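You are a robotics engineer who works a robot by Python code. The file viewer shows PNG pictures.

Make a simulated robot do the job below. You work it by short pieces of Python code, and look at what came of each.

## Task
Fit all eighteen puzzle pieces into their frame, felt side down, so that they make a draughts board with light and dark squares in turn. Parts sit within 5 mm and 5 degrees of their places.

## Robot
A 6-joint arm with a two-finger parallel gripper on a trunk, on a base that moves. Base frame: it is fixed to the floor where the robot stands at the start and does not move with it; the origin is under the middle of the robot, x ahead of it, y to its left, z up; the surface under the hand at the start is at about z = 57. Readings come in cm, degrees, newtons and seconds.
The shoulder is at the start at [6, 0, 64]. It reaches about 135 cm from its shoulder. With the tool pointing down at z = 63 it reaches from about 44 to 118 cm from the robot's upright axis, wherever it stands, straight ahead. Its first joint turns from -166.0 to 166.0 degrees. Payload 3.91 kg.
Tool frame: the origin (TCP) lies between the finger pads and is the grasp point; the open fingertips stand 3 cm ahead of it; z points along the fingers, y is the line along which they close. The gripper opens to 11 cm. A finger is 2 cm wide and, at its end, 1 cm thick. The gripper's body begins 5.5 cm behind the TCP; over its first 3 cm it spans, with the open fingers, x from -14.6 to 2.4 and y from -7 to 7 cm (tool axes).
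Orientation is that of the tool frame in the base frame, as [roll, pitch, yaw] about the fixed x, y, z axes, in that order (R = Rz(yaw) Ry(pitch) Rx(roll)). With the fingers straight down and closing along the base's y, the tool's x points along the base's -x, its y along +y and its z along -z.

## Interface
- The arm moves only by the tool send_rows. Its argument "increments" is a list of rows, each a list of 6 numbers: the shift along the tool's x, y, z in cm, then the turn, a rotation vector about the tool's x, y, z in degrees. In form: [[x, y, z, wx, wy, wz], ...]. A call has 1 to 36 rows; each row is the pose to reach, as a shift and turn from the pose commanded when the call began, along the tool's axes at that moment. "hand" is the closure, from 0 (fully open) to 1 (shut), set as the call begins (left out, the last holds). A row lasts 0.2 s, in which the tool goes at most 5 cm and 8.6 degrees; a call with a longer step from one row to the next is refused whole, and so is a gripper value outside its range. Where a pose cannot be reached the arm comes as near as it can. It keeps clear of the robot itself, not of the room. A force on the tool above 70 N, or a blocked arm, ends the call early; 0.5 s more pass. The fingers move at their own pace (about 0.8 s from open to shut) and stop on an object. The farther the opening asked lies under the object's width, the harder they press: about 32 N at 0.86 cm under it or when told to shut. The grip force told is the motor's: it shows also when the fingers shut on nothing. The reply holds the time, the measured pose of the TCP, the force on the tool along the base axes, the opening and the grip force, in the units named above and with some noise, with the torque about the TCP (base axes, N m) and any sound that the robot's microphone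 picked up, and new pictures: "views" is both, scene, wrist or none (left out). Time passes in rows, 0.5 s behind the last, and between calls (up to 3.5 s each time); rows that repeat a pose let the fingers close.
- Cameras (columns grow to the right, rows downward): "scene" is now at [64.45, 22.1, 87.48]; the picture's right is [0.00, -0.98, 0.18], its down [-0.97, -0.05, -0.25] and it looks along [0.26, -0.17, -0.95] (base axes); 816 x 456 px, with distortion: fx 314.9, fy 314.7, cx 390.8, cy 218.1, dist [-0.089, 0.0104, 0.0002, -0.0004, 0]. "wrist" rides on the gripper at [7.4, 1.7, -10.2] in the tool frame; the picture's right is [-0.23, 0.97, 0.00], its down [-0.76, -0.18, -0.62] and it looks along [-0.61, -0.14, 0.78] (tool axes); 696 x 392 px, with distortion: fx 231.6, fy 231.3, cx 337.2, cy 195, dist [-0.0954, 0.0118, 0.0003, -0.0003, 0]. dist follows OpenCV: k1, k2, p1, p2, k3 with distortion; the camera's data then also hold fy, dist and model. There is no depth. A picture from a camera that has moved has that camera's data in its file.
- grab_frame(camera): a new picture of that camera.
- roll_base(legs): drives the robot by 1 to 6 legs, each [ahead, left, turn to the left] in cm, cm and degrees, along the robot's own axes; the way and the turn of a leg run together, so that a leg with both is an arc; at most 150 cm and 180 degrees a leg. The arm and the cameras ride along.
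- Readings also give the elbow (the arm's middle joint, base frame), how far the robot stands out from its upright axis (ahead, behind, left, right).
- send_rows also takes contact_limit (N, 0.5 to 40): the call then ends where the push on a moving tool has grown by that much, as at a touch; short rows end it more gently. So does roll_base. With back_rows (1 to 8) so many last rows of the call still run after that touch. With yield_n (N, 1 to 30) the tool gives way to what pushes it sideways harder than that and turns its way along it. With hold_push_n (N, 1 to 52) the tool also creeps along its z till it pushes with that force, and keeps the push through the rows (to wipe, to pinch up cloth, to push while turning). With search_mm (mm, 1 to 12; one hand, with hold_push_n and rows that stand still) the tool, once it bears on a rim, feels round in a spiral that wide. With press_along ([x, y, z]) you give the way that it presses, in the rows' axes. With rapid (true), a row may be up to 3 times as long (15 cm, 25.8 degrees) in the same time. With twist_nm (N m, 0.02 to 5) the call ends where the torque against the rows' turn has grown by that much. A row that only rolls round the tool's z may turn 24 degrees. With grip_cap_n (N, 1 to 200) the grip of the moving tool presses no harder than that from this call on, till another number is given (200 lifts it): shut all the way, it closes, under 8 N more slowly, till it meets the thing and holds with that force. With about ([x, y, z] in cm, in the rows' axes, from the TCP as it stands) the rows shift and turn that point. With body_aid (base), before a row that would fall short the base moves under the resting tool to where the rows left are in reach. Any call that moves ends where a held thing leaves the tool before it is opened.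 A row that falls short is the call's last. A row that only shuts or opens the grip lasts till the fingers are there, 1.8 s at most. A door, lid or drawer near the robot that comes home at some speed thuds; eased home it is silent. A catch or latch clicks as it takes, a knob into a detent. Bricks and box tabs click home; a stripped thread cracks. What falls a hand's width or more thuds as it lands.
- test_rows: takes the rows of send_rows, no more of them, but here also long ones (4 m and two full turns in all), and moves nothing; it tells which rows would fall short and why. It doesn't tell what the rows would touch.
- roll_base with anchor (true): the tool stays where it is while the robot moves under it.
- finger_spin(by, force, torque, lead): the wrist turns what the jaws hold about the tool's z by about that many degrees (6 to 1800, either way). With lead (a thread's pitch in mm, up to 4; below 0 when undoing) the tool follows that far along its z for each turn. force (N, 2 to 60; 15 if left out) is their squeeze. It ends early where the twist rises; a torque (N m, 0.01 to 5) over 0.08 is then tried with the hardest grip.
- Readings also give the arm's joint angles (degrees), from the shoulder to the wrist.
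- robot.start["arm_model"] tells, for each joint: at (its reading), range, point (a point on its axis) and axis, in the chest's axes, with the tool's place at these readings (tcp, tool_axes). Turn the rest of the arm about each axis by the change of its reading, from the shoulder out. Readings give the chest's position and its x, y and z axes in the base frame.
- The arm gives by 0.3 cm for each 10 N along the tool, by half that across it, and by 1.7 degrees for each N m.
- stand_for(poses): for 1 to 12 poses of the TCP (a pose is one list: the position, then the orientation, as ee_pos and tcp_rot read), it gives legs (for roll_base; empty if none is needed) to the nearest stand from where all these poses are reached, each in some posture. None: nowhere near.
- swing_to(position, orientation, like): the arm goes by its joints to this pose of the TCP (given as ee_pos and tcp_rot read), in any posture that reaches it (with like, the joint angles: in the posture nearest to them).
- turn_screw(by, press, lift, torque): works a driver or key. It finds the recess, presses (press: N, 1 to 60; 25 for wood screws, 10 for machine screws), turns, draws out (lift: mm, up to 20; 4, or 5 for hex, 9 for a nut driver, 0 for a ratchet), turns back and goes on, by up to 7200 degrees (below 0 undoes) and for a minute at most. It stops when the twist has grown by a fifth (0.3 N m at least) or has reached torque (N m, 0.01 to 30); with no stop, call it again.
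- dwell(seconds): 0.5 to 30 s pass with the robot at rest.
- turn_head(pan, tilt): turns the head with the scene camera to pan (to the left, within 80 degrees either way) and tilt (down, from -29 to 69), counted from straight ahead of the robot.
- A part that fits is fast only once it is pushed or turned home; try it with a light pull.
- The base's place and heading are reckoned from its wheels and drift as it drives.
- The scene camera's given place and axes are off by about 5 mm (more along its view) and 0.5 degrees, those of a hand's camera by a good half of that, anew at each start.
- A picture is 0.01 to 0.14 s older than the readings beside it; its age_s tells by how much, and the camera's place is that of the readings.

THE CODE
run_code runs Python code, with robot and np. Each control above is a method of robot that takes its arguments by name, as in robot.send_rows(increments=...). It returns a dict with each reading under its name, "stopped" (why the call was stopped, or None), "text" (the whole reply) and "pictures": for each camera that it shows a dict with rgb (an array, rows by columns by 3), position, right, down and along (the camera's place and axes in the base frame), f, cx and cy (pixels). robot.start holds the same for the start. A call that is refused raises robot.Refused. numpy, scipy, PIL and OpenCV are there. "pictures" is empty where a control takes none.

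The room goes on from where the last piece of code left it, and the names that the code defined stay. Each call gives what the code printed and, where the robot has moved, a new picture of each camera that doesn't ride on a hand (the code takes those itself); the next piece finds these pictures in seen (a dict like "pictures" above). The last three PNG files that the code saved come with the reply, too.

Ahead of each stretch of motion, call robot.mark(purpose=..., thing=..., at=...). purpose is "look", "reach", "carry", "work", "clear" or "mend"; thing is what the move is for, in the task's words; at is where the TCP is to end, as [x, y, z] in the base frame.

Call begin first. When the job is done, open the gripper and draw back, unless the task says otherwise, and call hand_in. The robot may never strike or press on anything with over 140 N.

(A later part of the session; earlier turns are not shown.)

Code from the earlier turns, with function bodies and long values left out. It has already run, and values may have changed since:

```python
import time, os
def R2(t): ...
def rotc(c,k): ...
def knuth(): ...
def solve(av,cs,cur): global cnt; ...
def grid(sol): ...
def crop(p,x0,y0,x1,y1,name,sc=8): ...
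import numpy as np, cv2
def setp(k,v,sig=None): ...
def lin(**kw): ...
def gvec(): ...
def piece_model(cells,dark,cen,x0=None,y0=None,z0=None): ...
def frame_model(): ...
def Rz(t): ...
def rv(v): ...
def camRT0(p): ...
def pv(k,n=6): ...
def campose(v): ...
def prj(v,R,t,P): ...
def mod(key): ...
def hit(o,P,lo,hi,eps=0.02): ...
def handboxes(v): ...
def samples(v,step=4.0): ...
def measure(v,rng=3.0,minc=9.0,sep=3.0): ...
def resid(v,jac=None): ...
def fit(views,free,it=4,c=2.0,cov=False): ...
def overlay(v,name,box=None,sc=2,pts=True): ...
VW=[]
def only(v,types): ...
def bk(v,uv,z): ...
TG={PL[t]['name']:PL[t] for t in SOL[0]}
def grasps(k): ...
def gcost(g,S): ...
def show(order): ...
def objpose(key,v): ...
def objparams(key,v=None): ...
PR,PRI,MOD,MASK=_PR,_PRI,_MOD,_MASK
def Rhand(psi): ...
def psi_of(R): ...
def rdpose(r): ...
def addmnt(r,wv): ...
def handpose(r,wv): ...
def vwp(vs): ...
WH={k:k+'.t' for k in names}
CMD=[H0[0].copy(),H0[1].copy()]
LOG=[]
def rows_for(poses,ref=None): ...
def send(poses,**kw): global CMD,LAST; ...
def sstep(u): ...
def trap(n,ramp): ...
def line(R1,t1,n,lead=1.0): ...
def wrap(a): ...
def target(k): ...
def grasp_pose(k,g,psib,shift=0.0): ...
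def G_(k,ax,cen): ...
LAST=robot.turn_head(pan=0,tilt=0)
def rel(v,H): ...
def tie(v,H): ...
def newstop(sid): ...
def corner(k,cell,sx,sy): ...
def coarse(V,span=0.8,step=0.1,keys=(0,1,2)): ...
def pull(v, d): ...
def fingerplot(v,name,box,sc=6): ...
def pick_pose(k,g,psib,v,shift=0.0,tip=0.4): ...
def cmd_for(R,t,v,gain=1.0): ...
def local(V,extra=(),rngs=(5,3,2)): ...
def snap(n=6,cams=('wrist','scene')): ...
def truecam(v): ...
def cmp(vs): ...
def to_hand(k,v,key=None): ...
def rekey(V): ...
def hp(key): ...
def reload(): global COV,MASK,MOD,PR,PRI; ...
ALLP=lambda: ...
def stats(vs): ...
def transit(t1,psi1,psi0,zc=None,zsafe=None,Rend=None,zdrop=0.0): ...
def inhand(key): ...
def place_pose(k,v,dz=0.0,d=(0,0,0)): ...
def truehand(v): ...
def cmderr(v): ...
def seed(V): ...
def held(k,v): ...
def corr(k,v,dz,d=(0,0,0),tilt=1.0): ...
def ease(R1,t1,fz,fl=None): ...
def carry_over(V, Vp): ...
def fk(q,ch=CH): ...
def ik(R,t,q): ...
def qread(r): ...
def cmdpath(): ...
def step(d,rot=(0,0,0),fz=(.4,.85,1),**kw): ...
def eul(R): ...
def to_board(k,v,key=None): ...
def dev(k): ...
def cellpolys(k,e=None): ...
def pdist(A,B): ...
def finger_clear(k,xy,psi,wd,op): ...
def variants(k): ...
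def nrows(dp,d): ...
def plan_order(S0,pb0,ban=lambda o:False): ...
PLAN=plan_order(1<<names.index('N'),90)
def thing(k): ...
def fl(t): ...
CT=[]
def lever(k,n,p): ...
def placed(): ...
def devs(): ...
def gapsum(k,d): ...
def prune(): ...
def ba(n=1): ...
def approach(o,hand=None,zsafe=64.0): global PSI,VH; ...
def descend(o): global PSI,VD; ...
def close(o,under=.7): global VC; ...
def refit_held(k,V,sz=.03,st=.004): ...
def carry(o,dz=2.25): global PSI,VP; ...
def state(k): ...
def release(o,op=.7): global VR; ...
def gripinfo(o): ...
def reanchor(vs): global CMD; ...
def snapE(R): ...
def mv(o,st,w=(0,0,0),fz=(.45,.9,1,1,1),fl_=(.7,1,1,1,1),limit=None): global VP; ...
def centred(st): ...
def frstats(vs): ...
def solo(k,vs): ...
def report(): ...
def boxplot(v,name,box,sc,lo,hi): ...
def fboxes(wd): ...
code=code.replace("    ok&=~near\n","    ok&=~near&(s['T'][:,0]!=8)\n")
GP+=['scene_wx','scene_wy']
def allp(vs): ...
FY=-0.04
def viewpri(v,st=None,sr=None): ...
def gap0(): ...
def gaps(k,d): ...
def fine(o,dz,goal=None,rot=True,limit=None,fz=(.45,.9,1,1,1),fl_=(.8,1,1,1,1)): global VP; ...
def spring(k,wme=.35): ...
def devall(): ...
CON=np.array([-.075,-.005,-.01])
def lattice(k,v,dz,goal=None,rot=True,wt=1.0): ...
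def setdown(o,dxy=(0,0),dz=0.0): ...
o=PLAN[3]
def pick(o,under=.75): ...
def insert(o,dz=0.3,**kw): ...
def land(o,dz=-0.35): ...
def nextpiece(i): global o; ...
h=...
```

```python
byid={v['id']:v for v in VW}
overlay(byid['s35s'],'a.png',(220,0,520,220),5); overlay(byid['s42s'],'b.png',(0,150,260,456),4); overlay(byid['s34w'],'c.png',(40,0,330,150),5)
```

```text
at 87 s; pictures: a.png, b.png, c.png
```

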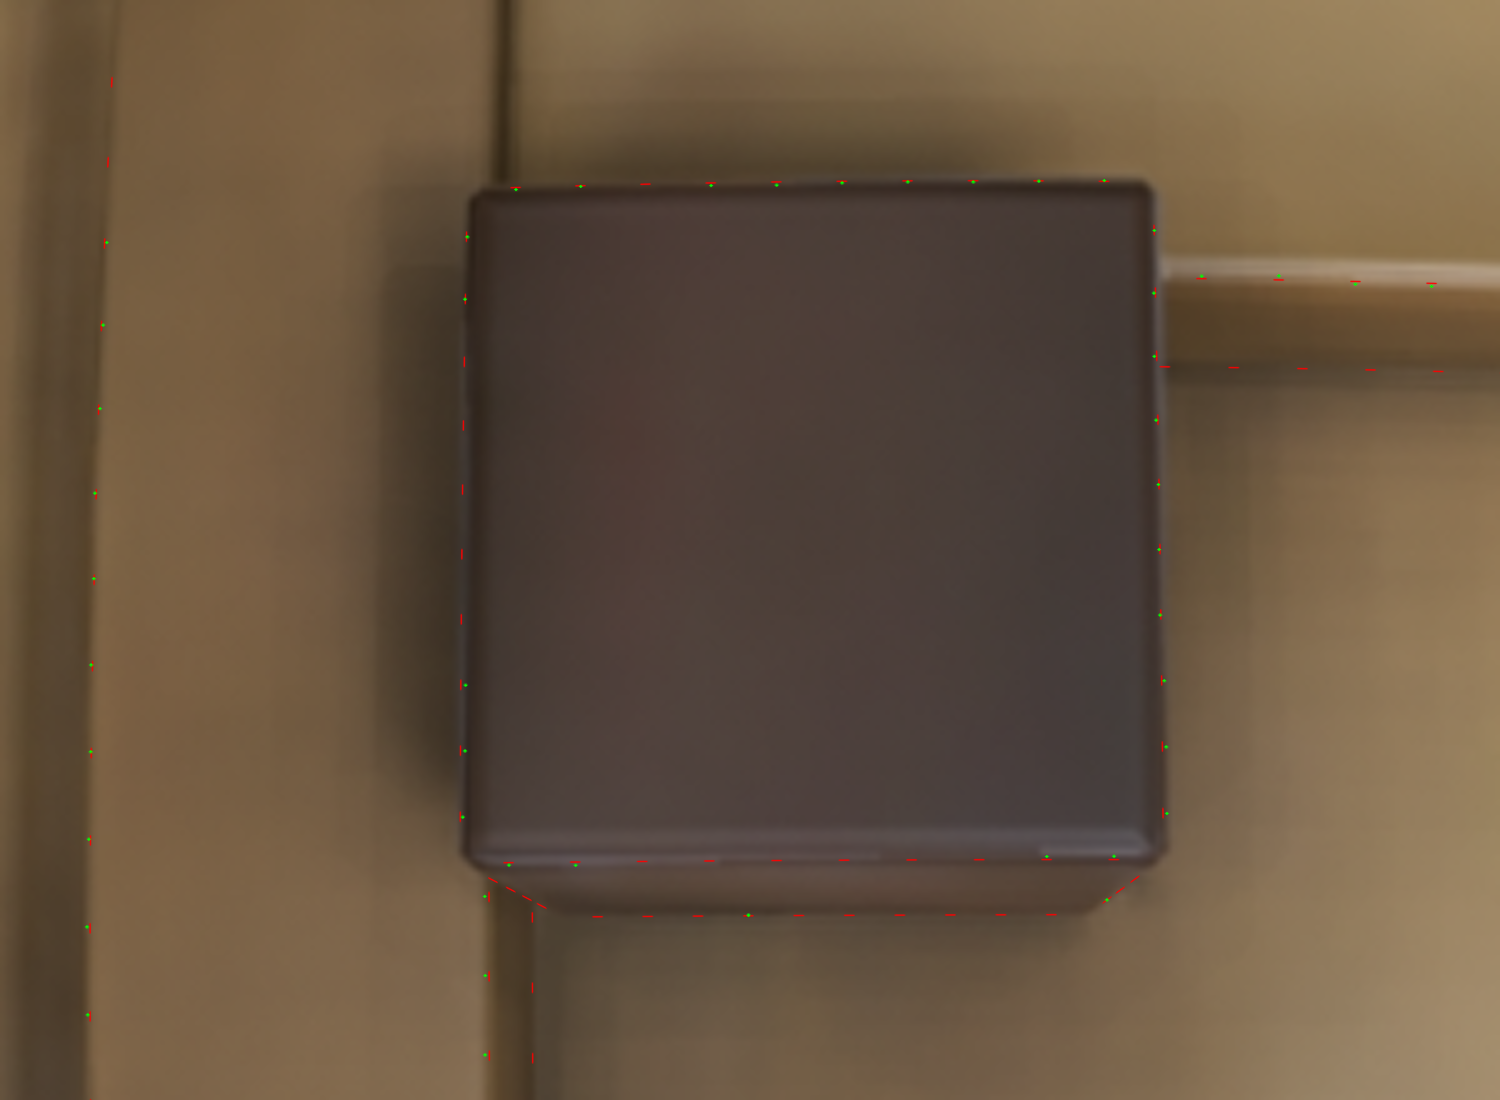

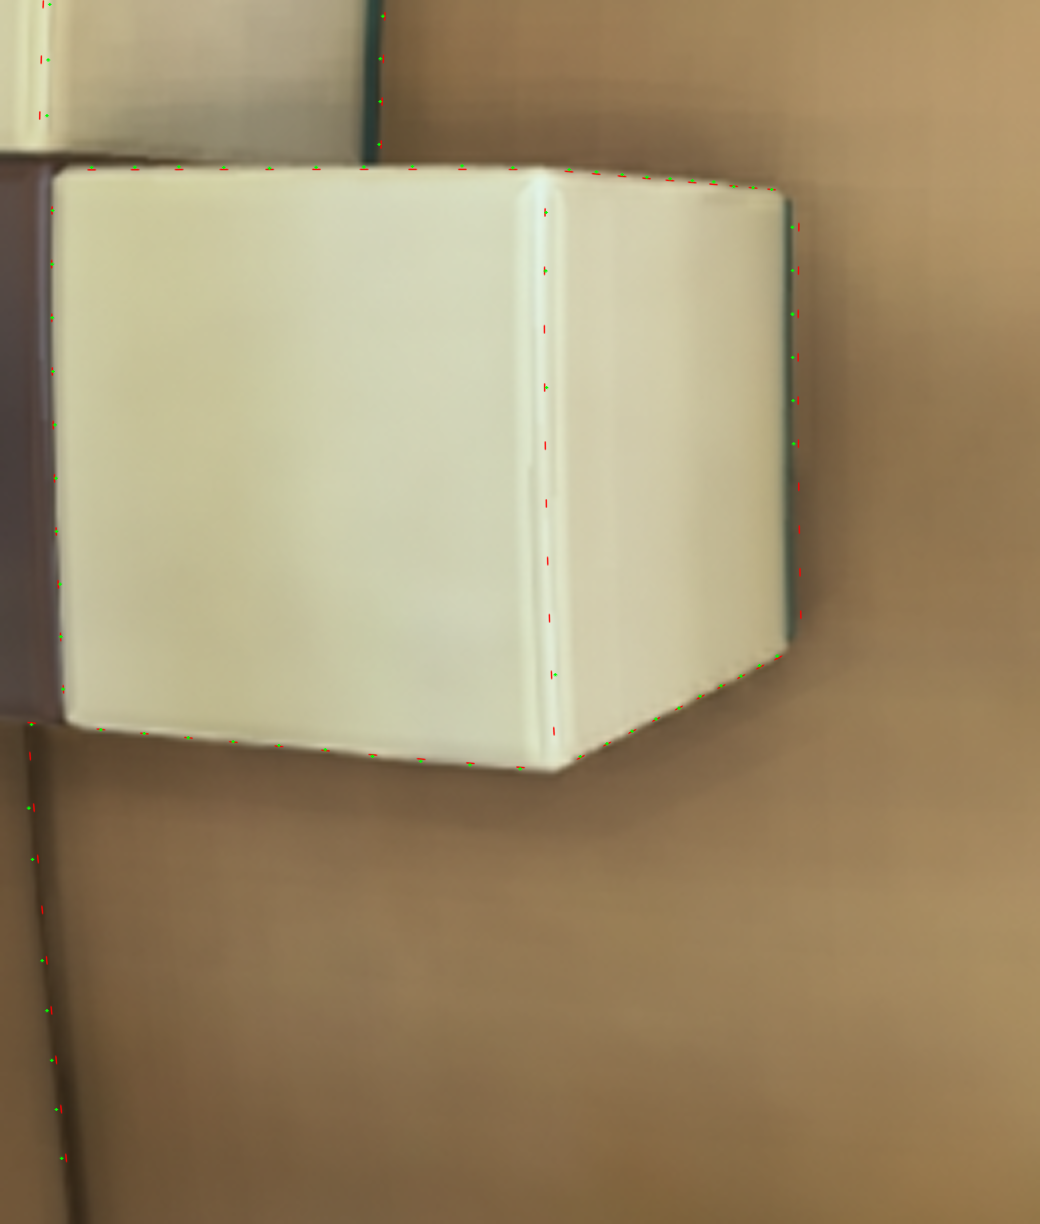

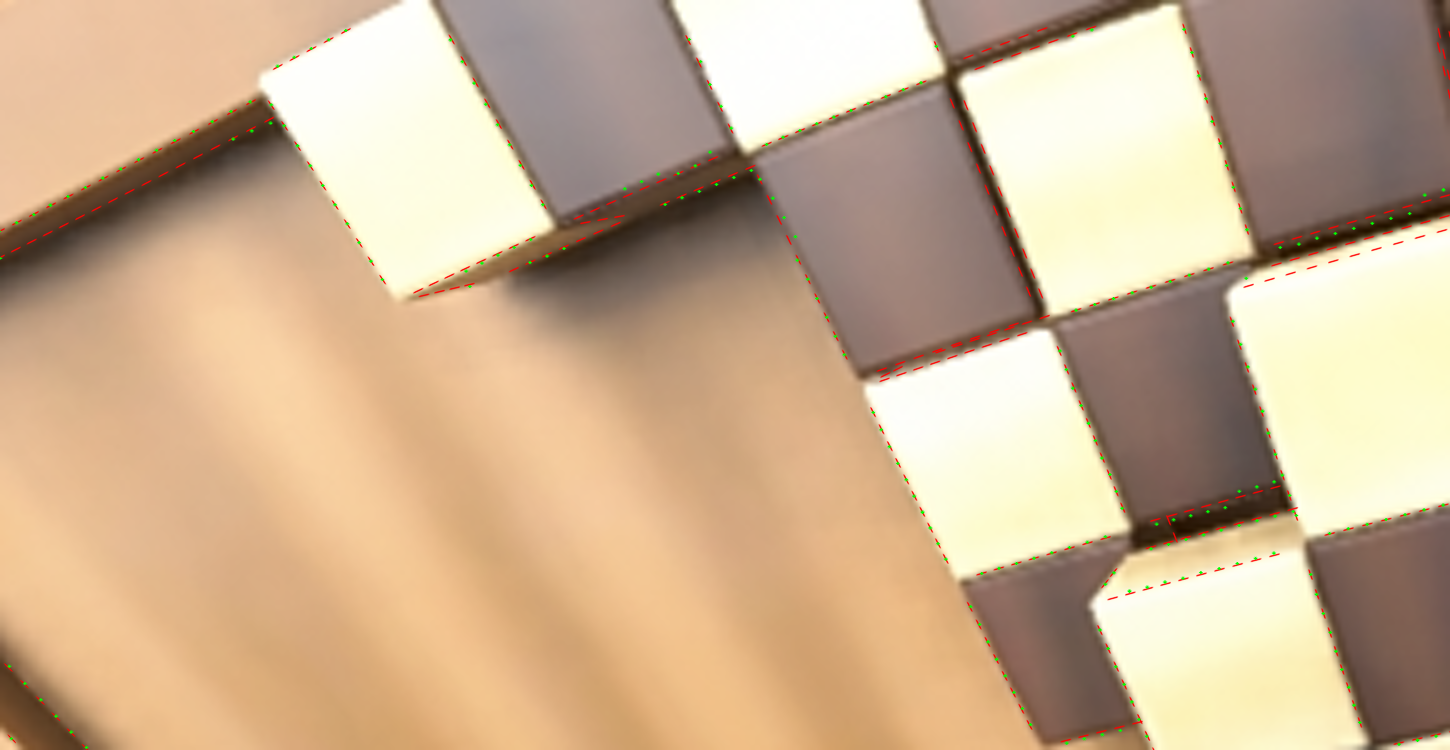

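```python
LP=[f'L{c}{x}' for c in range(8) for x in 'abg']
NG0=13
code=code.replace("'rho','rhof','felt']","'rho','rhof','felt']+[f'L{c}{x}' for c in range(8) for x in 'abg']")
code+='''
def augment(v,m):
    n0=13; N=len(m['T'])
    if m['C'].shape[2]<len(GEO): m['C']=np.concatenate([m['C'],np.zeros((N,3,len(GEO)-m['C'].shape[2]))],2)
    m['C'][:,:,n0:]=0
    if N==0: return
    R,t=campose(v); T=m['T']; ty=T[:,0]; n2=np.c_[T[:,2],T[:,3],np.zeros(N)].astype(float); nw=np.zeros((N,3))
    for j,k in enumerate(v['objs']):
        i=m['oi']==j
        if i.any(): nw[i]=n2[i]@objpose(k,v)[0].T
    flip=(ty==0)&(((t-m['P'])*nw).sum(1)>0); n2[flip]*=-1; nw[flip]*=-1
    sil=m['sil']; dk=T[:,1]==1; fr=np.isin(ty,[5,6])
    cls=[(ty==1)&sil&dk,(ty==1)&~sil&dk,(ty==1)&~sil&~dk,(ty==0)&flip,(ty==0)&~flip,fr&sil,fr&~sil,ty==7]
    for c,i in enumerate(cls):
        for x,f in(('a',np.ones(N)),('b',nw[:,1]),('g',nw[:,0])): m['C'][i,:,GI[f'L{c}{x}']]=n2[i]*f[i,None]
'''
code=code.replace("v['ms']={k:x[ok] for k,x in s.items()}; v['all']=s","v['ms']={k:x[ok] for k,x in s.items()}; augment(v,v['ms'])")
reload()
for k in LP: setp(k,0,.02)
for v in VW: augment(v,v['ms']); v.pop('all',None)
GP0=list(GP); GP=GP0+LP
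PRI['a']=(2.6,.0005); PRI['cu']=(-11.7,.002); PRI['cv']=(11.7,.002); PRI['rhof']=(.06,.01)
for _ in range(3):
    m_=(PR['fw']+PR['fw2'])/2; PRI['fw']=(m_,.004); PRI['fw2']=(m_,.004); t0=time.time(); ba()
print(time.time()-t0)
def report():
    print([float(np.std(resid(v)).round(2)) for v in VW[-12:] if len(v['ms']['m'])])
    print(' '.join(f"{k}={PR[k]:.4f}" for k in ['fr0','fr1','fr2']+GP0))
report(); print(np.array([PR[k] for k in LP]).reshape(8,3).round(3)*10); devall(); frstats([v for v in VW if v['cam']=='wrist'][8:]); solo('N',VW)
```

```text
7.3745832443237305
[0.37, 0.63, 0.33, 0.64, 0.31, 0.75, 0.33, 0.69, 0.31, 0.69, 0.3, 0.52]
fr0=70.1479 fr1=-0.1174 fr2=0.0694 fw=13.0543 fw2=13.0626 fb=1.6950 fh=2.0647 ft=1.2056 cu=-11.6997 cv=11.7002 a=2.6002 g=0.0573 h=1.7591 rho=0.0504 rhof=0.0491 felt=-0.0116 zt=56.7635 scene_b=0.1019 wrist_b=0.1089 scene_f=-0.0002 scene_cx=-0.5808 scene_cy=-0.4276 wrist_f=0.0001 wrist_cx=-0.3826 wrist_cy=-0.5000 scene_wx=0.1260 scene_wy=-0.1413
[[ 0.09  0.09 -0.03]
 [ 0.1  -0.28  0.03]
 [ 0.21 -0.14  0.02]
 [ 0.27 -0.23  0.02]
 [-0.24 -0.02  0.01]
 [-0.02 -0.11 -0.09]
 [ 0.22 -0.18 -0.02]
 [ 0.16  0.09 -0.14]]
A[-0.08, -0.76, -0.02] G[-0.47, -0.86, -0.43] H[-0.61, -0.57, 0.19] K[0.05, -0.96, -0.1] N[0.14, -0.57, 0.15]
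5 (1, 0) sil 0 [0.03 0.03 0.04 0.16 0.1  0.13 0.08 0.17]
5 (1, 0) sil 1 [-0.06 -0.06 -0.05 -0.04 -0.05]
5 (-1, 0) sil 0 [ 0.03  0.01  0.   -0.12 -0.14 -0.14  0.04  0.05  0.05  0.05  0.03  0.07  0.03  0.02 -0.05 -0.02 -0.04  0.07  0.03  0.05  0.05]
5 (0, 1) sil 0 [-0.1  -0.21 -0.39 -0.4 ]
5 (0, 1) sil 1 [-0.04 -0.06 -0.04 -0.11  0.03  0.03  0.01  0.01  0.04  0.03  0.08  0.09  0.02  0.13  0.1   0.08  0.18  0.15  0.17]
5 (0, -1) sil 0 [0.28 0.26 0.28 0.3  0.07 0.13 0.14 0.1 ]
5 (0, -1) sil 1 [-0.03]
6 (1, 0) sil 1 [-0.   -0.02  0.04  0.03  0.05  0.06  0.16  0.07  0.1 ]
6 (-1, 0) sil 1 [ 0.01  0.01  0.   -0.05 -0.11 -0.05  0.07  0.08  0.07 -0.02  0.13  0.18  0.14  0.18  0.01  0.02  0.05  0.1  -0.16 -0.12 -0.09 -0.09]
6 (0, 1) sil 0 [-0.16]
6 (0, 1) sil 1 [-0.01 -0.02 -0.02 -0.04  0.08  0.09  0.05  0.07]
6 (0, -1) sil 0 [-0.17 -0.16 -0.15 -0.06  0.28  0.33  0.3   0.38  0.41  0.41  0.38  0.43  0.43]
6 (0, -1) sil 1 [ 0.05  0.06 -0.   -0.01 -0.01 -0.01 -0.14 -0.11]
7 (1, 0) sil 0 [ 0.03  0.04  0.02  0.1  -0.08 -0.06 -0.03 -0.01]
7 (-1, 0) sil 0 [ 0.12  0.14  0.12 -0.01 -0.01 -0.02  0.14  0.19  0.15  0.15 -0.1  -0.05 -0.08 -0.11 -0.03 -0.01  0.17  0.11  0.15  0.15]
7 (0, 1) sil 0 [-0.38]
7 (0, -1) sil 0 [-0.21 -0.25 -0.22 -0.17 -0.04 -0.14 -0.11 -0.1 ]
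s14w 135 [ 0.12 -0.5   0.14]
s18w 97 [ 0.09 -0.53  0.15]
s19w 94 [ 0.1  -0.52  0.2 ]
s20w 95 [ 0.17 -0.6   0.07]
s21w 97 [ 0.17 -0.6   0.07]
s22w 91 [ 0.17 -0.62  0.17]
s23w 78 [ 0.18 -0.66  0.17]
s24w 66 [ 0.22 -0.65  0.11]
s25w 55 [ 0.07 -0.63  0.33]
s26w 52 [ 0.09 -0.71  0.41]
s34w 71 [ 0.13 -0.5  -0.01]
s35w 79 [ 0.16 -0.51  0.05]
s36w 81 [ 0.16 -0.5   0.03]
s37w 79 [ 0.15 -0.48  0.03]
s38w 65 [ 0.2  -0.64  0.25]
s39w 59 [ 0.14 -0.45  0.13]
s40w 59 [ 0.12 -0.51  0.25]
s41w 73 [ 0.11 -0.68  0.37]
s42w 60 [ 0.03 -0.6   0.89]
s43w 43 [ 0.01 -0.61  1.16]
s44w 40 [ 0.09 -0.6   1.41]
at 87 s; pictures: none, as the robot has not moved
```

```python
def gap0(): return np.array([1.05 if c[1]=='w' else 1.0 for c in CT])
PRI['g']=(.05,.001)
def pickcarry(o,under=.85,dz=2.25):
    if pick(o,under):
        carry(o,dz); gripinfo(o); ba(); devall(); state(o['k']); print(' goal',spring(o['k'])[0].round(2))
    overlay(VW[-2],'a.png',(100,0,600,280),3)
local(VH); pickcarry(o)
```

```text
s45 [ 0.066 -0.033  0.043] [-0.021  0.022  0.027] [(513, 0.3), (471, 0.52)] [array([ 0.02, -0.  , -0.01])]
 step [ 0.1  0.  -3. ] [ 0. -0.  0.]
t 88.7 pos [58.21, 41.06, 60.83] err [ 0.11 -0.11  0.01] [0.02 0.06 0.22] F [-0.1, 0.3, 0.9] w 6.5 0.1 q6 37.6
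["joints allow a turn about the tool's z of: [130.0, -210.0]"]
s46 [-0.165  0.101 -0.028] [0.    0.079 0.036] [(463, 0.33), (253, 1.03)] [array([ 0.03, -0.04, -0.01])]
 off (tool axes) [ 0.12 -0.01 -0.01] [ 0.1  -0.18  0.24]
t 89.2 pos [58.18, 41.11, 60.8] err [ 0.08 -0.06 -0.02] [0.02 0.16 0.22] F [0.0, 0.8, 0.9] w 5.06 25.9 q6 37.7
['mean force: [0.22, 0.04, -0.12]', "joints allow a turn about the tool's z of: [130.0, -210.0]"]
s47 [-0.124  0.08  -0.04 ] [-0.038  0.041  0.026] [(441, 0.3), (272, 1.09)] [array([ 0.04, -0.02, -0.02])]
 before [ 0.759  0.783 -3.994 -0.227 -0.062 -0.241] 
 in hand [ 0.744  0.852 -3.993 -0.497 -0.059 -0.238]
 grip centre in tool [ 0.13  -0.007  3.996]
t 93.5 pos [59.23, 8.11, 64.21] err [-0.   -0.01 -0.01] [ 0.06 -0.02 -0.08] F [-0.1, -0.5, -0.3] w 5.06 26.8 q6 94.2
["joints allow a turn about the tool's z of: [70.0, -260.0]"]
s48 [-0.051 -0.107  0.099] [0.075 0.076 0.059] [(587, 0.28), (339, 0.64)] [array([-0.02,  0.02, -0.  ])]
 in hand [ 0.725  0.857 -3.979 -0.226 -0.096 -0.093]
 held [ 0.16 -0.81  0.06 23.59  0.09  0.07] cmderr [-0.052 -0.113  0.087  0.137  0.06  -0.021] 
 gaps {'H-y': 0.68, 'w-x': 1.19, '#+y': 1.82, '#-x': 1.11, 'w+y': 1.84}
 grip centre in tool [ 0.145 -0.007  3.979]
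A[-0.06, -0.8, -0.03] G[-0.43, -0.81, -0.41] H[-0.48, -0.58, 0.14] K[0.05, -1.02, -0.13] N[0.17, -0.62, 0.14]
 held [ 0.17 -0.8   0.05 23.61  0.07  0.09] cmderr [-0.049 -0.11   0.088  0.123  0.063 -0.026] 
 gaps {'H-y': 0.72, 'w-x': 1.2, '#+y': 1.81, '#-x': 1.13, 'w+y': 1.84}
 goal [-0.45 -0.38 -0.09]
at 94 s; pictures: scene, a.png
```

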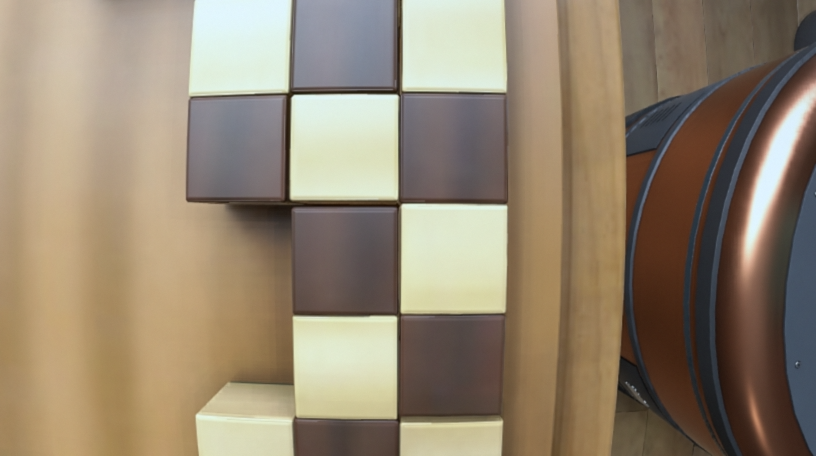

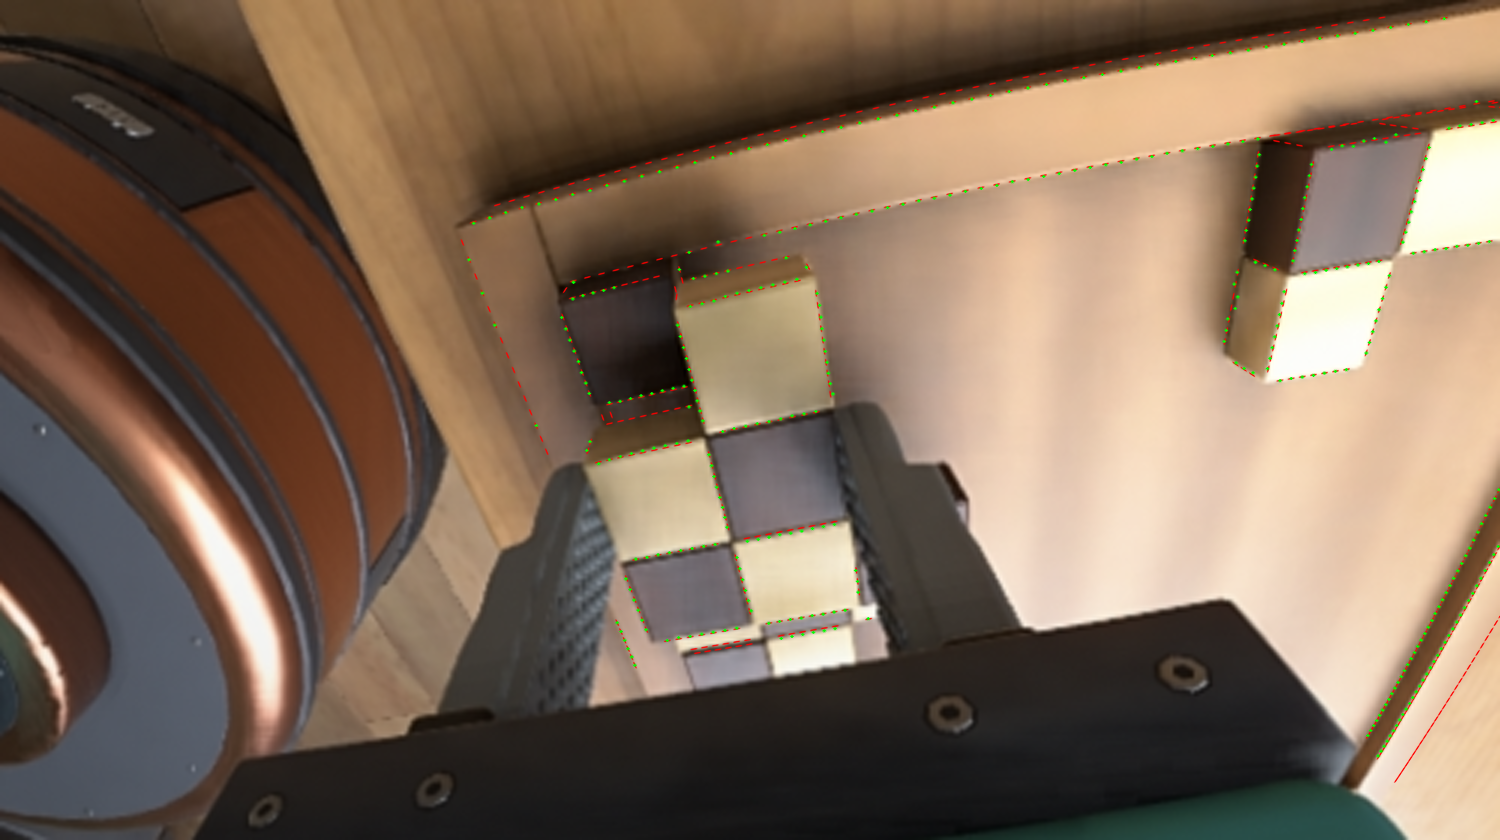

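```python
def put(o,nxt=None,op=.7):
    k=o['k']; h=insert(o,goal=spring(k,2.5)[0])
    if LAST['stopped'] or h[3]>5: return False
    h=land(o)
    if h[3]<.8 and min(gapsum(k,h[:3]).values())>-.3:
        release(o,op); ba(); devall()
        if nxt is not None: nextpiece(nxt)
        return True
    return False
print(put(o,5))
```

```text
goal [ 0.12 -0.24  0.02] step [-0.006  0.054 -2.061] [0. 0. 0.] -> expect [ 0.12 -0.24  0.05  3.    0.07  0.09]
t 95.5 pos [59.17, 8.0, 62.18] err [-0.08 -0.07 -0.08] [ 0.06 -0.02 -0.08] F [0.3, 0.4, -0.3] w 5.06 26.8 q6 94.2
['mean force: [0.16, 0.74, -0.77]', "joints allow a turn about the tool's z of: [70.0, -260.0]"]
s49 [-0.008 -0.008  0.144] [0.053 0.088 0.082] [(534, 0.3), (296, 1.02)] [array([-0.01,  0.02,  0.  ])]
 held [-0.04 -0.94  0.08  3.75  0.06  0.09] cmderr [-0.089 -0.073  0.065  0.115  0.072  0.002] 
 gaps {'H-y': 0.61, 'w-x': 0.98, '#+y': 1.95, '#-x': 0.89, 'w+y': 1.97}
 wanted [-0.01  0.05 -2.06] went [-0.02  -0.015 -1.986] [ 0.01 -0.01 -0.03]
STOPPED stopped in row 4: the force on the tool changed by as much as was asked; the commanded pose now lies on the row's line, as far along as the tool got
t 96.9 pos [59.11, 7.98, 62.23] err [-0.1  -0.13  0.38] [ 0.06 -0.02  0.02] F [1.7, -0.2, 0.9] w 5.06 26.6 q6 94.2
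["joints allow a turn about the tool's z of: [70.0, -260.0]", "stopped in row 4: the force on the tool changed by as much as was asked; the commanded pose now lies on the row's line, as far along as the tool got"]
s50 [ 0.02   0.038 -0.092] [-0.017  0.165  0.002] [(527, 0.32), (199, 1.4)] [array([-0.02, -0.03,  0.04])]
 held [-0.39 -0.69  0.1   1.88 -0.    0.18] cmderr [ 0.02   0.038 -0.092 -0.017  0.165  0.002] 
 gaps {'H-y': 0.87, 'w-x': 0.62, '#+y': 1.71, '#-x': 0.53, 'w+y': 1.71}
 told [-0.043  0.049 -0.41 ] (0, 0, 0) went [-0.032  0.026 -0.186] [ 0.08 -0.06 -0.02] [-8.6, 9.7, 0.0, 130.1, 0.1, 40.0, 94.2]
False
at 97 s; pictures: scene
```

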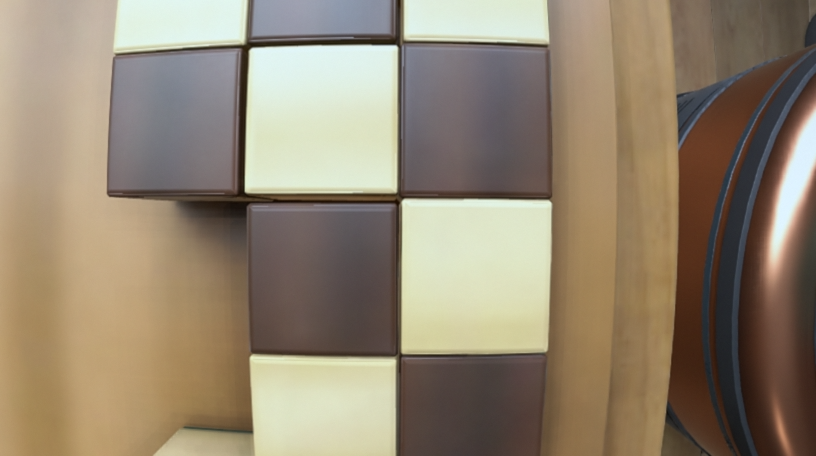

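```python
print(LAST['text']); print(byid.keys().__len__())
for v in VW[-6::2]: print(v['id'],v['read']['ft_force'],v['read']['ft_torque'],v['read']['ee_pos'],held('Q',v) if WH['Q'] in v['objs'] else '')
crop(VP[0],210,70,440,240,'a.png',7)
boxplot(VD[0],'b.png',(210,110,480,260),6,*fboxes(VD[0]['width']))
```

```text
clock: 96.9
ee_pos: [59.11, 7.98, 62.23]
tcp_rot: [179.9, -0.1, 94.3]
ft_force: [1.7, -0.2, 0.9]
ft_torque: [-0.03, -0.01, 0.02]
grip_width: 5.06
finger_force: 26.6
joint angles: [-8.6, 9.7, 0.0, 130.1, 0.1, 40.0, 94.2]
elbow: [20.21, 2.39, 121.66]
joints allow a turn about the tool's z of: [70.0, -260.0]
robot x, y, heading: [0.1, 0.22, 0.1]
stands out: [65.6, 30.5, 30.5, 30.5]
chest position: [6.27, 0.13, 63.91]
chest axes: [[1.0, 0.0, -0.0034], [0.0, 1.0, -0.0003], [0.0034, 0.0003, 1.0]]
head pan, tilt: [0.1, 0.0]
stopped in row 4: the force on the tool changed by as much as was asked; the commanded pose now lies on the row's line, as far along as the tool got
70
s48w [-0.1, -0.5, -0.3] [0.04, 0.01, 0.03] [59.23, 8.11, 64.21] [ 0.17 -0.8   0.05 23.61  0.07  0.09]
s49w [0.3, 0.4, -0.3] [0.01, -0.01, 0.0] [59.17, 8.0, 62.18] [-0.04 -0.94  0.08  3.75  0.06  0.09]
s50w [1.7, -0.2, 0.9] [-0.03, -0.01, 0.02] [59.11, 7.98, 62.23] [-0.39 -0.69  0.1   1.88 -0.    0.18]
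at 97 s; pictures: a.png, b.png
```

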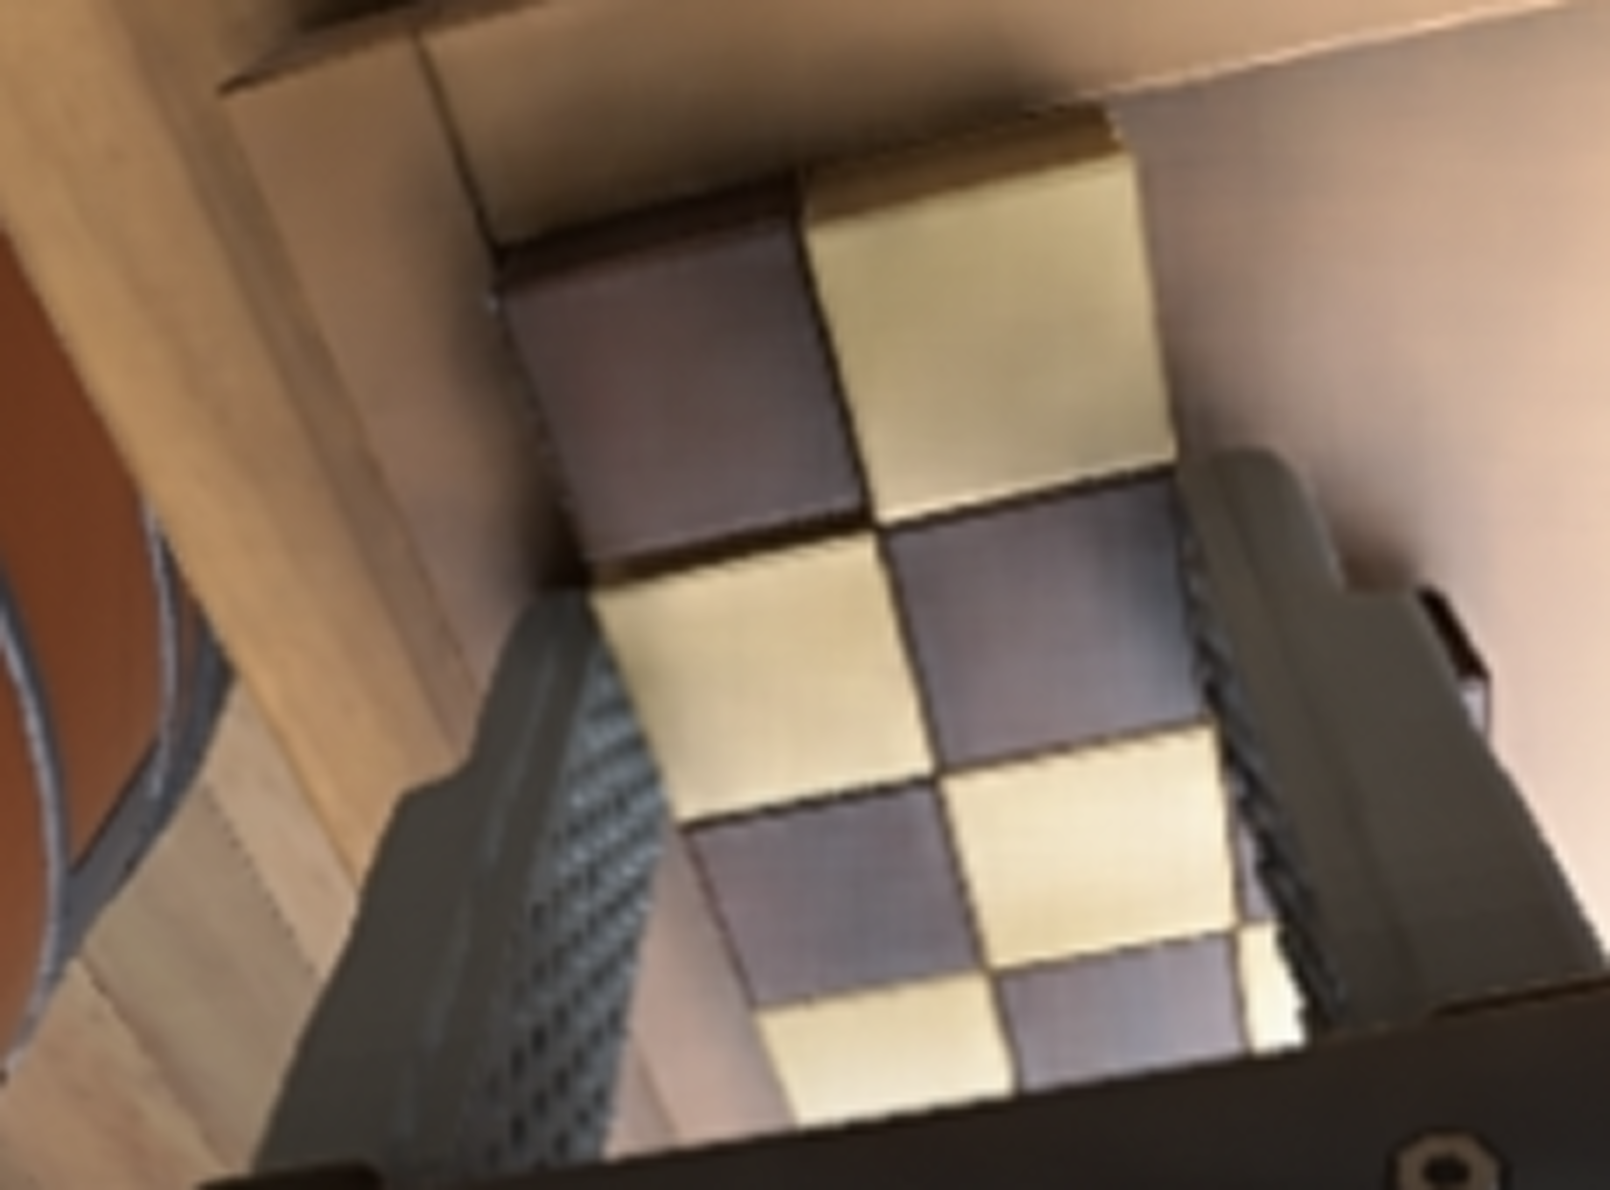

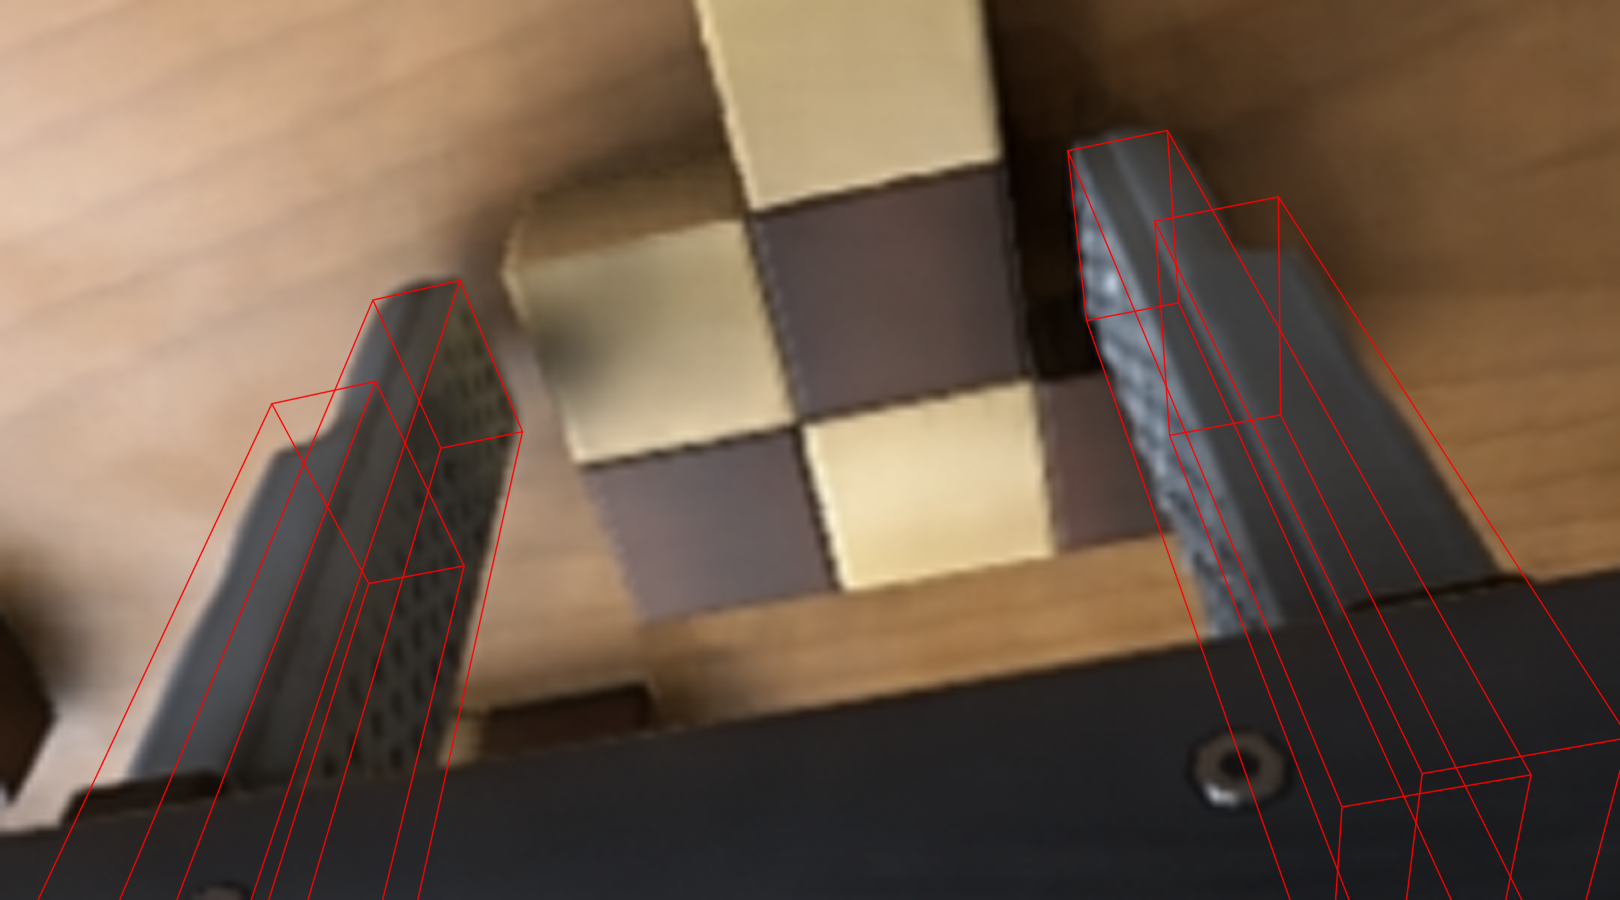

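```python
def fixcmd(V,Cprev,row):
    """after a stop in a straight descent: the aim keeps the row's xy and turn; its height is where the tool got"""
    global CMD
    Rr=Cprev[0]@rv(np.radians(row[3:])); tr=Cprev[1]+Cprev[0]@np.array(row[:3])
    CMD=[Rr,np.r_[tr[:2],truehand(V[0])[1][2]-CON[2]]]
    for v in V: v['cmd']=(CMD[0].copy(),CMD[1].copy())
fixcmd(VP,VW[-4]['cmd'],LOG[-1][0][3]); print(cmderr(VP[0]))
h=mv(o,(0,0,-.18),fz=(.4,.75,1,1,1),fl_=(1,)*5,limit=8)
```

```text
[-0.078 -0.096 -0.01   0.044  0.15   0.022]
t 98.1 pos [59.11, 7.98, 62.22] err [-0.1  -0.13  0.25] [0.14 0.29 0.02] F [-1.8, -0.4, 3.5] w 5.06 26.2 q6 94.3
['mean force: [-1.91, -0.9, 3.55]', "joints allow a turn about the tool's z of: [70.0, -260.0]"]
s51 [ 0.011  0.039 -0.114] [-0.097  0.071 -0.039] [(522, 0.34), (277, 1.13)] [array([-0.  ,  0.02, -0.  ])]
 held [-0.64 -0.68  0.06  1.53  0.01  0.39] cmderr [-0.088 -0.095  0.138  0.042  0.362 -0.018] 
 gaps {'H-y': 0.85, 'w-x': 0.39, '#+y': 1.69, '#-x': 0.31, 'w+y': 1.71}
 told [ 0.    0.   -0.18] (0, 0, 0) went [-0.01   0.001 -0.032] [0.21 0.01 0.04] [-8.6, 9.8, 0.0, 130.0, 0.1, 40.2, 94.3]
at 98 s; pictures: scene
```

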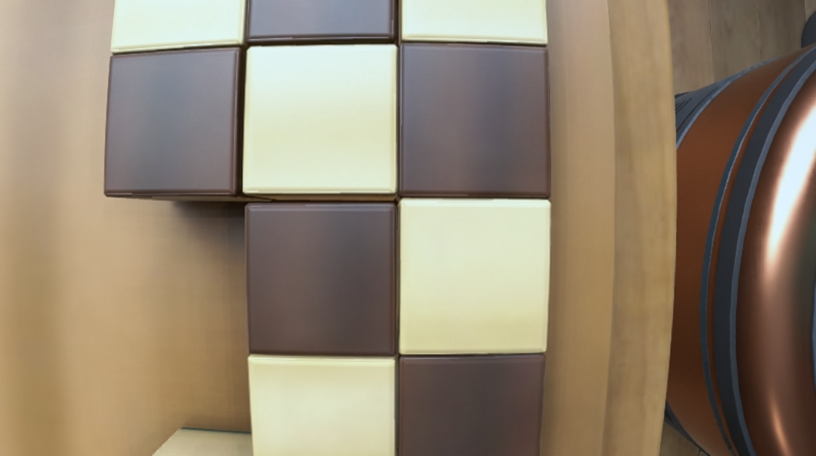

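```python
TIP=3.3
def pick_pose(k,g,psib,v,shift=0.0,tip=0.4):
    Ro,to=objpose(WH[k],v)
    off=(np.array(g['cen'],float)-TG[k]['cells'].mean(0))*PR['a']; off[1-g['ax']]+=shift
    Rb=Ro@Rz(-TG[k]['q']*np.pi/2); R=Rb@Rhand(psib)
    return R,to+Rb@np.r_[off,tip+TIP]-FY*R[:,1]
FY=-0.01
robot.mark(purpose='mend',thing=thing('Q'),at=fl(CMD[1]+[0,0,.18]))
h=mv(o,(0,0,.18),fz=(.6,1,1),fl_=(1,)*3)
release(o); ba(); devall()
def nextpiece(i):
    global o
    o=PLAN[i]; print('next',o['k'],'cat',o['cat']); o['tip']={0:.35,1:1.03,2:1.03}[o['cat']]
    approach(o); overlay(VH[0],'a.png')
```

```text
t 98.8 pos [59.16, 8.0, 62.23] err [-0.05 -0.11  0.08] [0.15 0.19 0.02] F [-0.8, 0.2, 1.4] w 5.06 27.1 q6 94.3
["joints allow a turn about the tool's z of: [70.0, -260.0]"]
s52 [ 0.007  0.035 -0.107] [-0.117  0.068 -0.029] [(526, 0.32), (277, 1.04)] [array([-0.02,  0.  ,  0.01])]
 held [-0.09 -0.57  0.06  1.72 -0.01  0.29] cmderr [-0.041 -0.08  -0.025  0.029  0.259 -0.009] 
 gaps {'H-y': 0.96, 'w-x': 0.94, '#+y': 1.58, '#-x': 0.86, 'w+y': 1.6}
 told [0.   0.   0.18] (0, 0, 0) went [0.046 0.015 0.017] [-0.1  -0.02 -0.01] [-8.6, 9.8, 0.0, 130.0, 0.1, 40.1, 94.3]
t 99.4 pos [59.12, 8.0, 62.23] err [-0.09 -0.11  0.08] [0.15 0.19 0.02] F [-0.3, -0.5, 1.2] w 5.74 0.2 q6 94.3
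['mean force: [0.05, -0.29, 1.24]', "joints allow a turn about the tool's z of: [70.0, -260.0]"]
s53 [ 0.014  0.04  -0.134] [-0.114  0.044 -0.011] [(534, 0.35), (277, 1.13)] [array([-0.01,  0.02,  0.  ])]
 placed [ 0.23 -0.59  0.04] {'H-y': 0.93, 'w-x': 1.27, '#+y': 1.6, '#-x': 1.2, 'w+y': 1.63}
A[-0.05, -0.77, -0.03] G[-0.38, -0.79, -0.43] H[-0.52, -0.67, 0.18] K[0.03, -1.05, -0.23] N[0.16, -0.6, 0.14] Q[0.2, -0.59, 0.04]
at 99 s; pictures: scene
```

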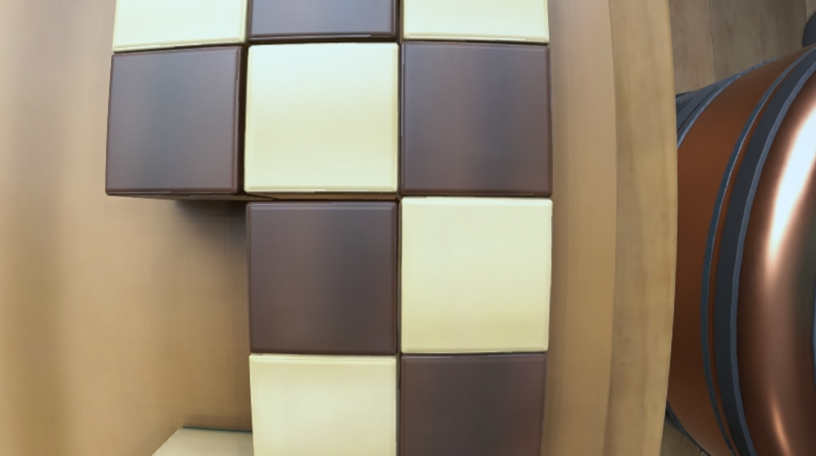

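```python
nextpiece(5); pickcarry(o)
```

```text
next I cat 1
t 103.7 pos [95.29, -35.97, 63.59] err [-0.16 -0.12 -0.25] [ 0.02  0.38 -0.38] F [-0.5, -0.7, 0.5] w 5.74 0.0 q6 62.1
["joints allow a turn about the tool's z of: [110.0, -230.0]"]
s54 [-0.078 -0.011  0.005] [ 0.117 -0.046 -0.005] [(235, 0.29), (17, 0.56)] [array([-0.01,  0.02,  0.01])]
s54 [-0.081 -0.018  0.01 ] [ 0.118 -0.057 -0.022] [(237, 0.28), (22, 0.16)] [array([-0.01,  0.02,  0.01])]
cmderr [-0.236 -0.139 -0.237  0.138  0.328 -0.401]
 step [ 0.2  0.1 -2.5] [-0.  -0.  -0.5]
t 105.8 pos [95.54, -35.97, 61.14] err [-0.11 -0.22 -0.2 ] [ 0.13  0.3  -0.48] F [-0.6, 0.3, 0.0] w 3.94 0.0 q6 61.7
["joints allow a turn about the tool's z of: [110.0, -230.0]"]
s55 [-0.032  0.045 -0.041] [0.041 0.008 0.05 ] [(206, 0.36), (0, nan)] [array([0., 0., 0.])]
 off (tool axes) [ 0.07 -0.14  0.  ] [-0.2  -0.24 -0.09]
t 106.8 pos [95.62, -35.75, 61.09] err [-0.03 -0.   -0.25] [ 0.27 -0.09  0.02] F [0.9, -0.6, 0.0] w 2.39 29.0 q6 61.0
['mean force: [-0.17, 0.15, -0.04]', "joints allow a turn about the tool's z of: [110.0, -230.0]"]
s56 [-0.061 -0.126  0.096] [0.004 0.198 0.02 ] [(193, 0.35), (0, nan)] [array([0., 0., 0.])]
 before [ 1.045  1.353 -4.415 89.619 -0.004 -0.327] 
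 in hand [ 1.072  1.556 -4.401 89.692  0.022 -0.348]
 grip centre in tool [-0.024  0.001  4.408]
t 113.7 pos [81.39, 7.35, 64.63] err [-0.06  0.16 -0.01] [ 0.34  0.05 -0.08] F [0.0, 0.3, -0.1] w 2.39 28.6 q6 -88.4
["joints allow a turn about the tool's z of: [260.0, -80.0]"]
s57 [-0.041 -0.108 -0.007] [-0.089  0.03   0.065] [(732, 0.41), (414, 0.67)] [array([0.01, 0.01, 0.  ])]
 in hand [ 1.045  1.562 -4.381 89.792  0.186 -0.279]
 held [-0.35  0.49  0.1  22.71 -0.01  0.32] cmderr [-0.104  0.049 -0.015  0.249  0.075 -0.015] 
 gaps {'G-x': 1.04, 'G+y': -0.77, 'w+x': 1.31}
 grip centre in tool [0.001 0.006 4.391]
A[-0.05, -0.79, -0.03] G[-0.41, -0.79, -0.44] H[-0.51, -0.69, 0.18] K[0.03, -1.07, -0.25] N[0.16, -0.62, 0.14] Q[0.28, -0.5, 0.05]
 held [-0.35  0.49  0.07 22.72 -0.02  0.31] cmderr [-0.105  0.057 -0.017  0.247  0.08  -0.027] 
 gaps {'G-x': 1.09, 'G+y': -0.77, 'w+x': 1.34}
 goal [ 0.21 -0.51 -0.08]
at 114 s; pictures: scene, a.png
```

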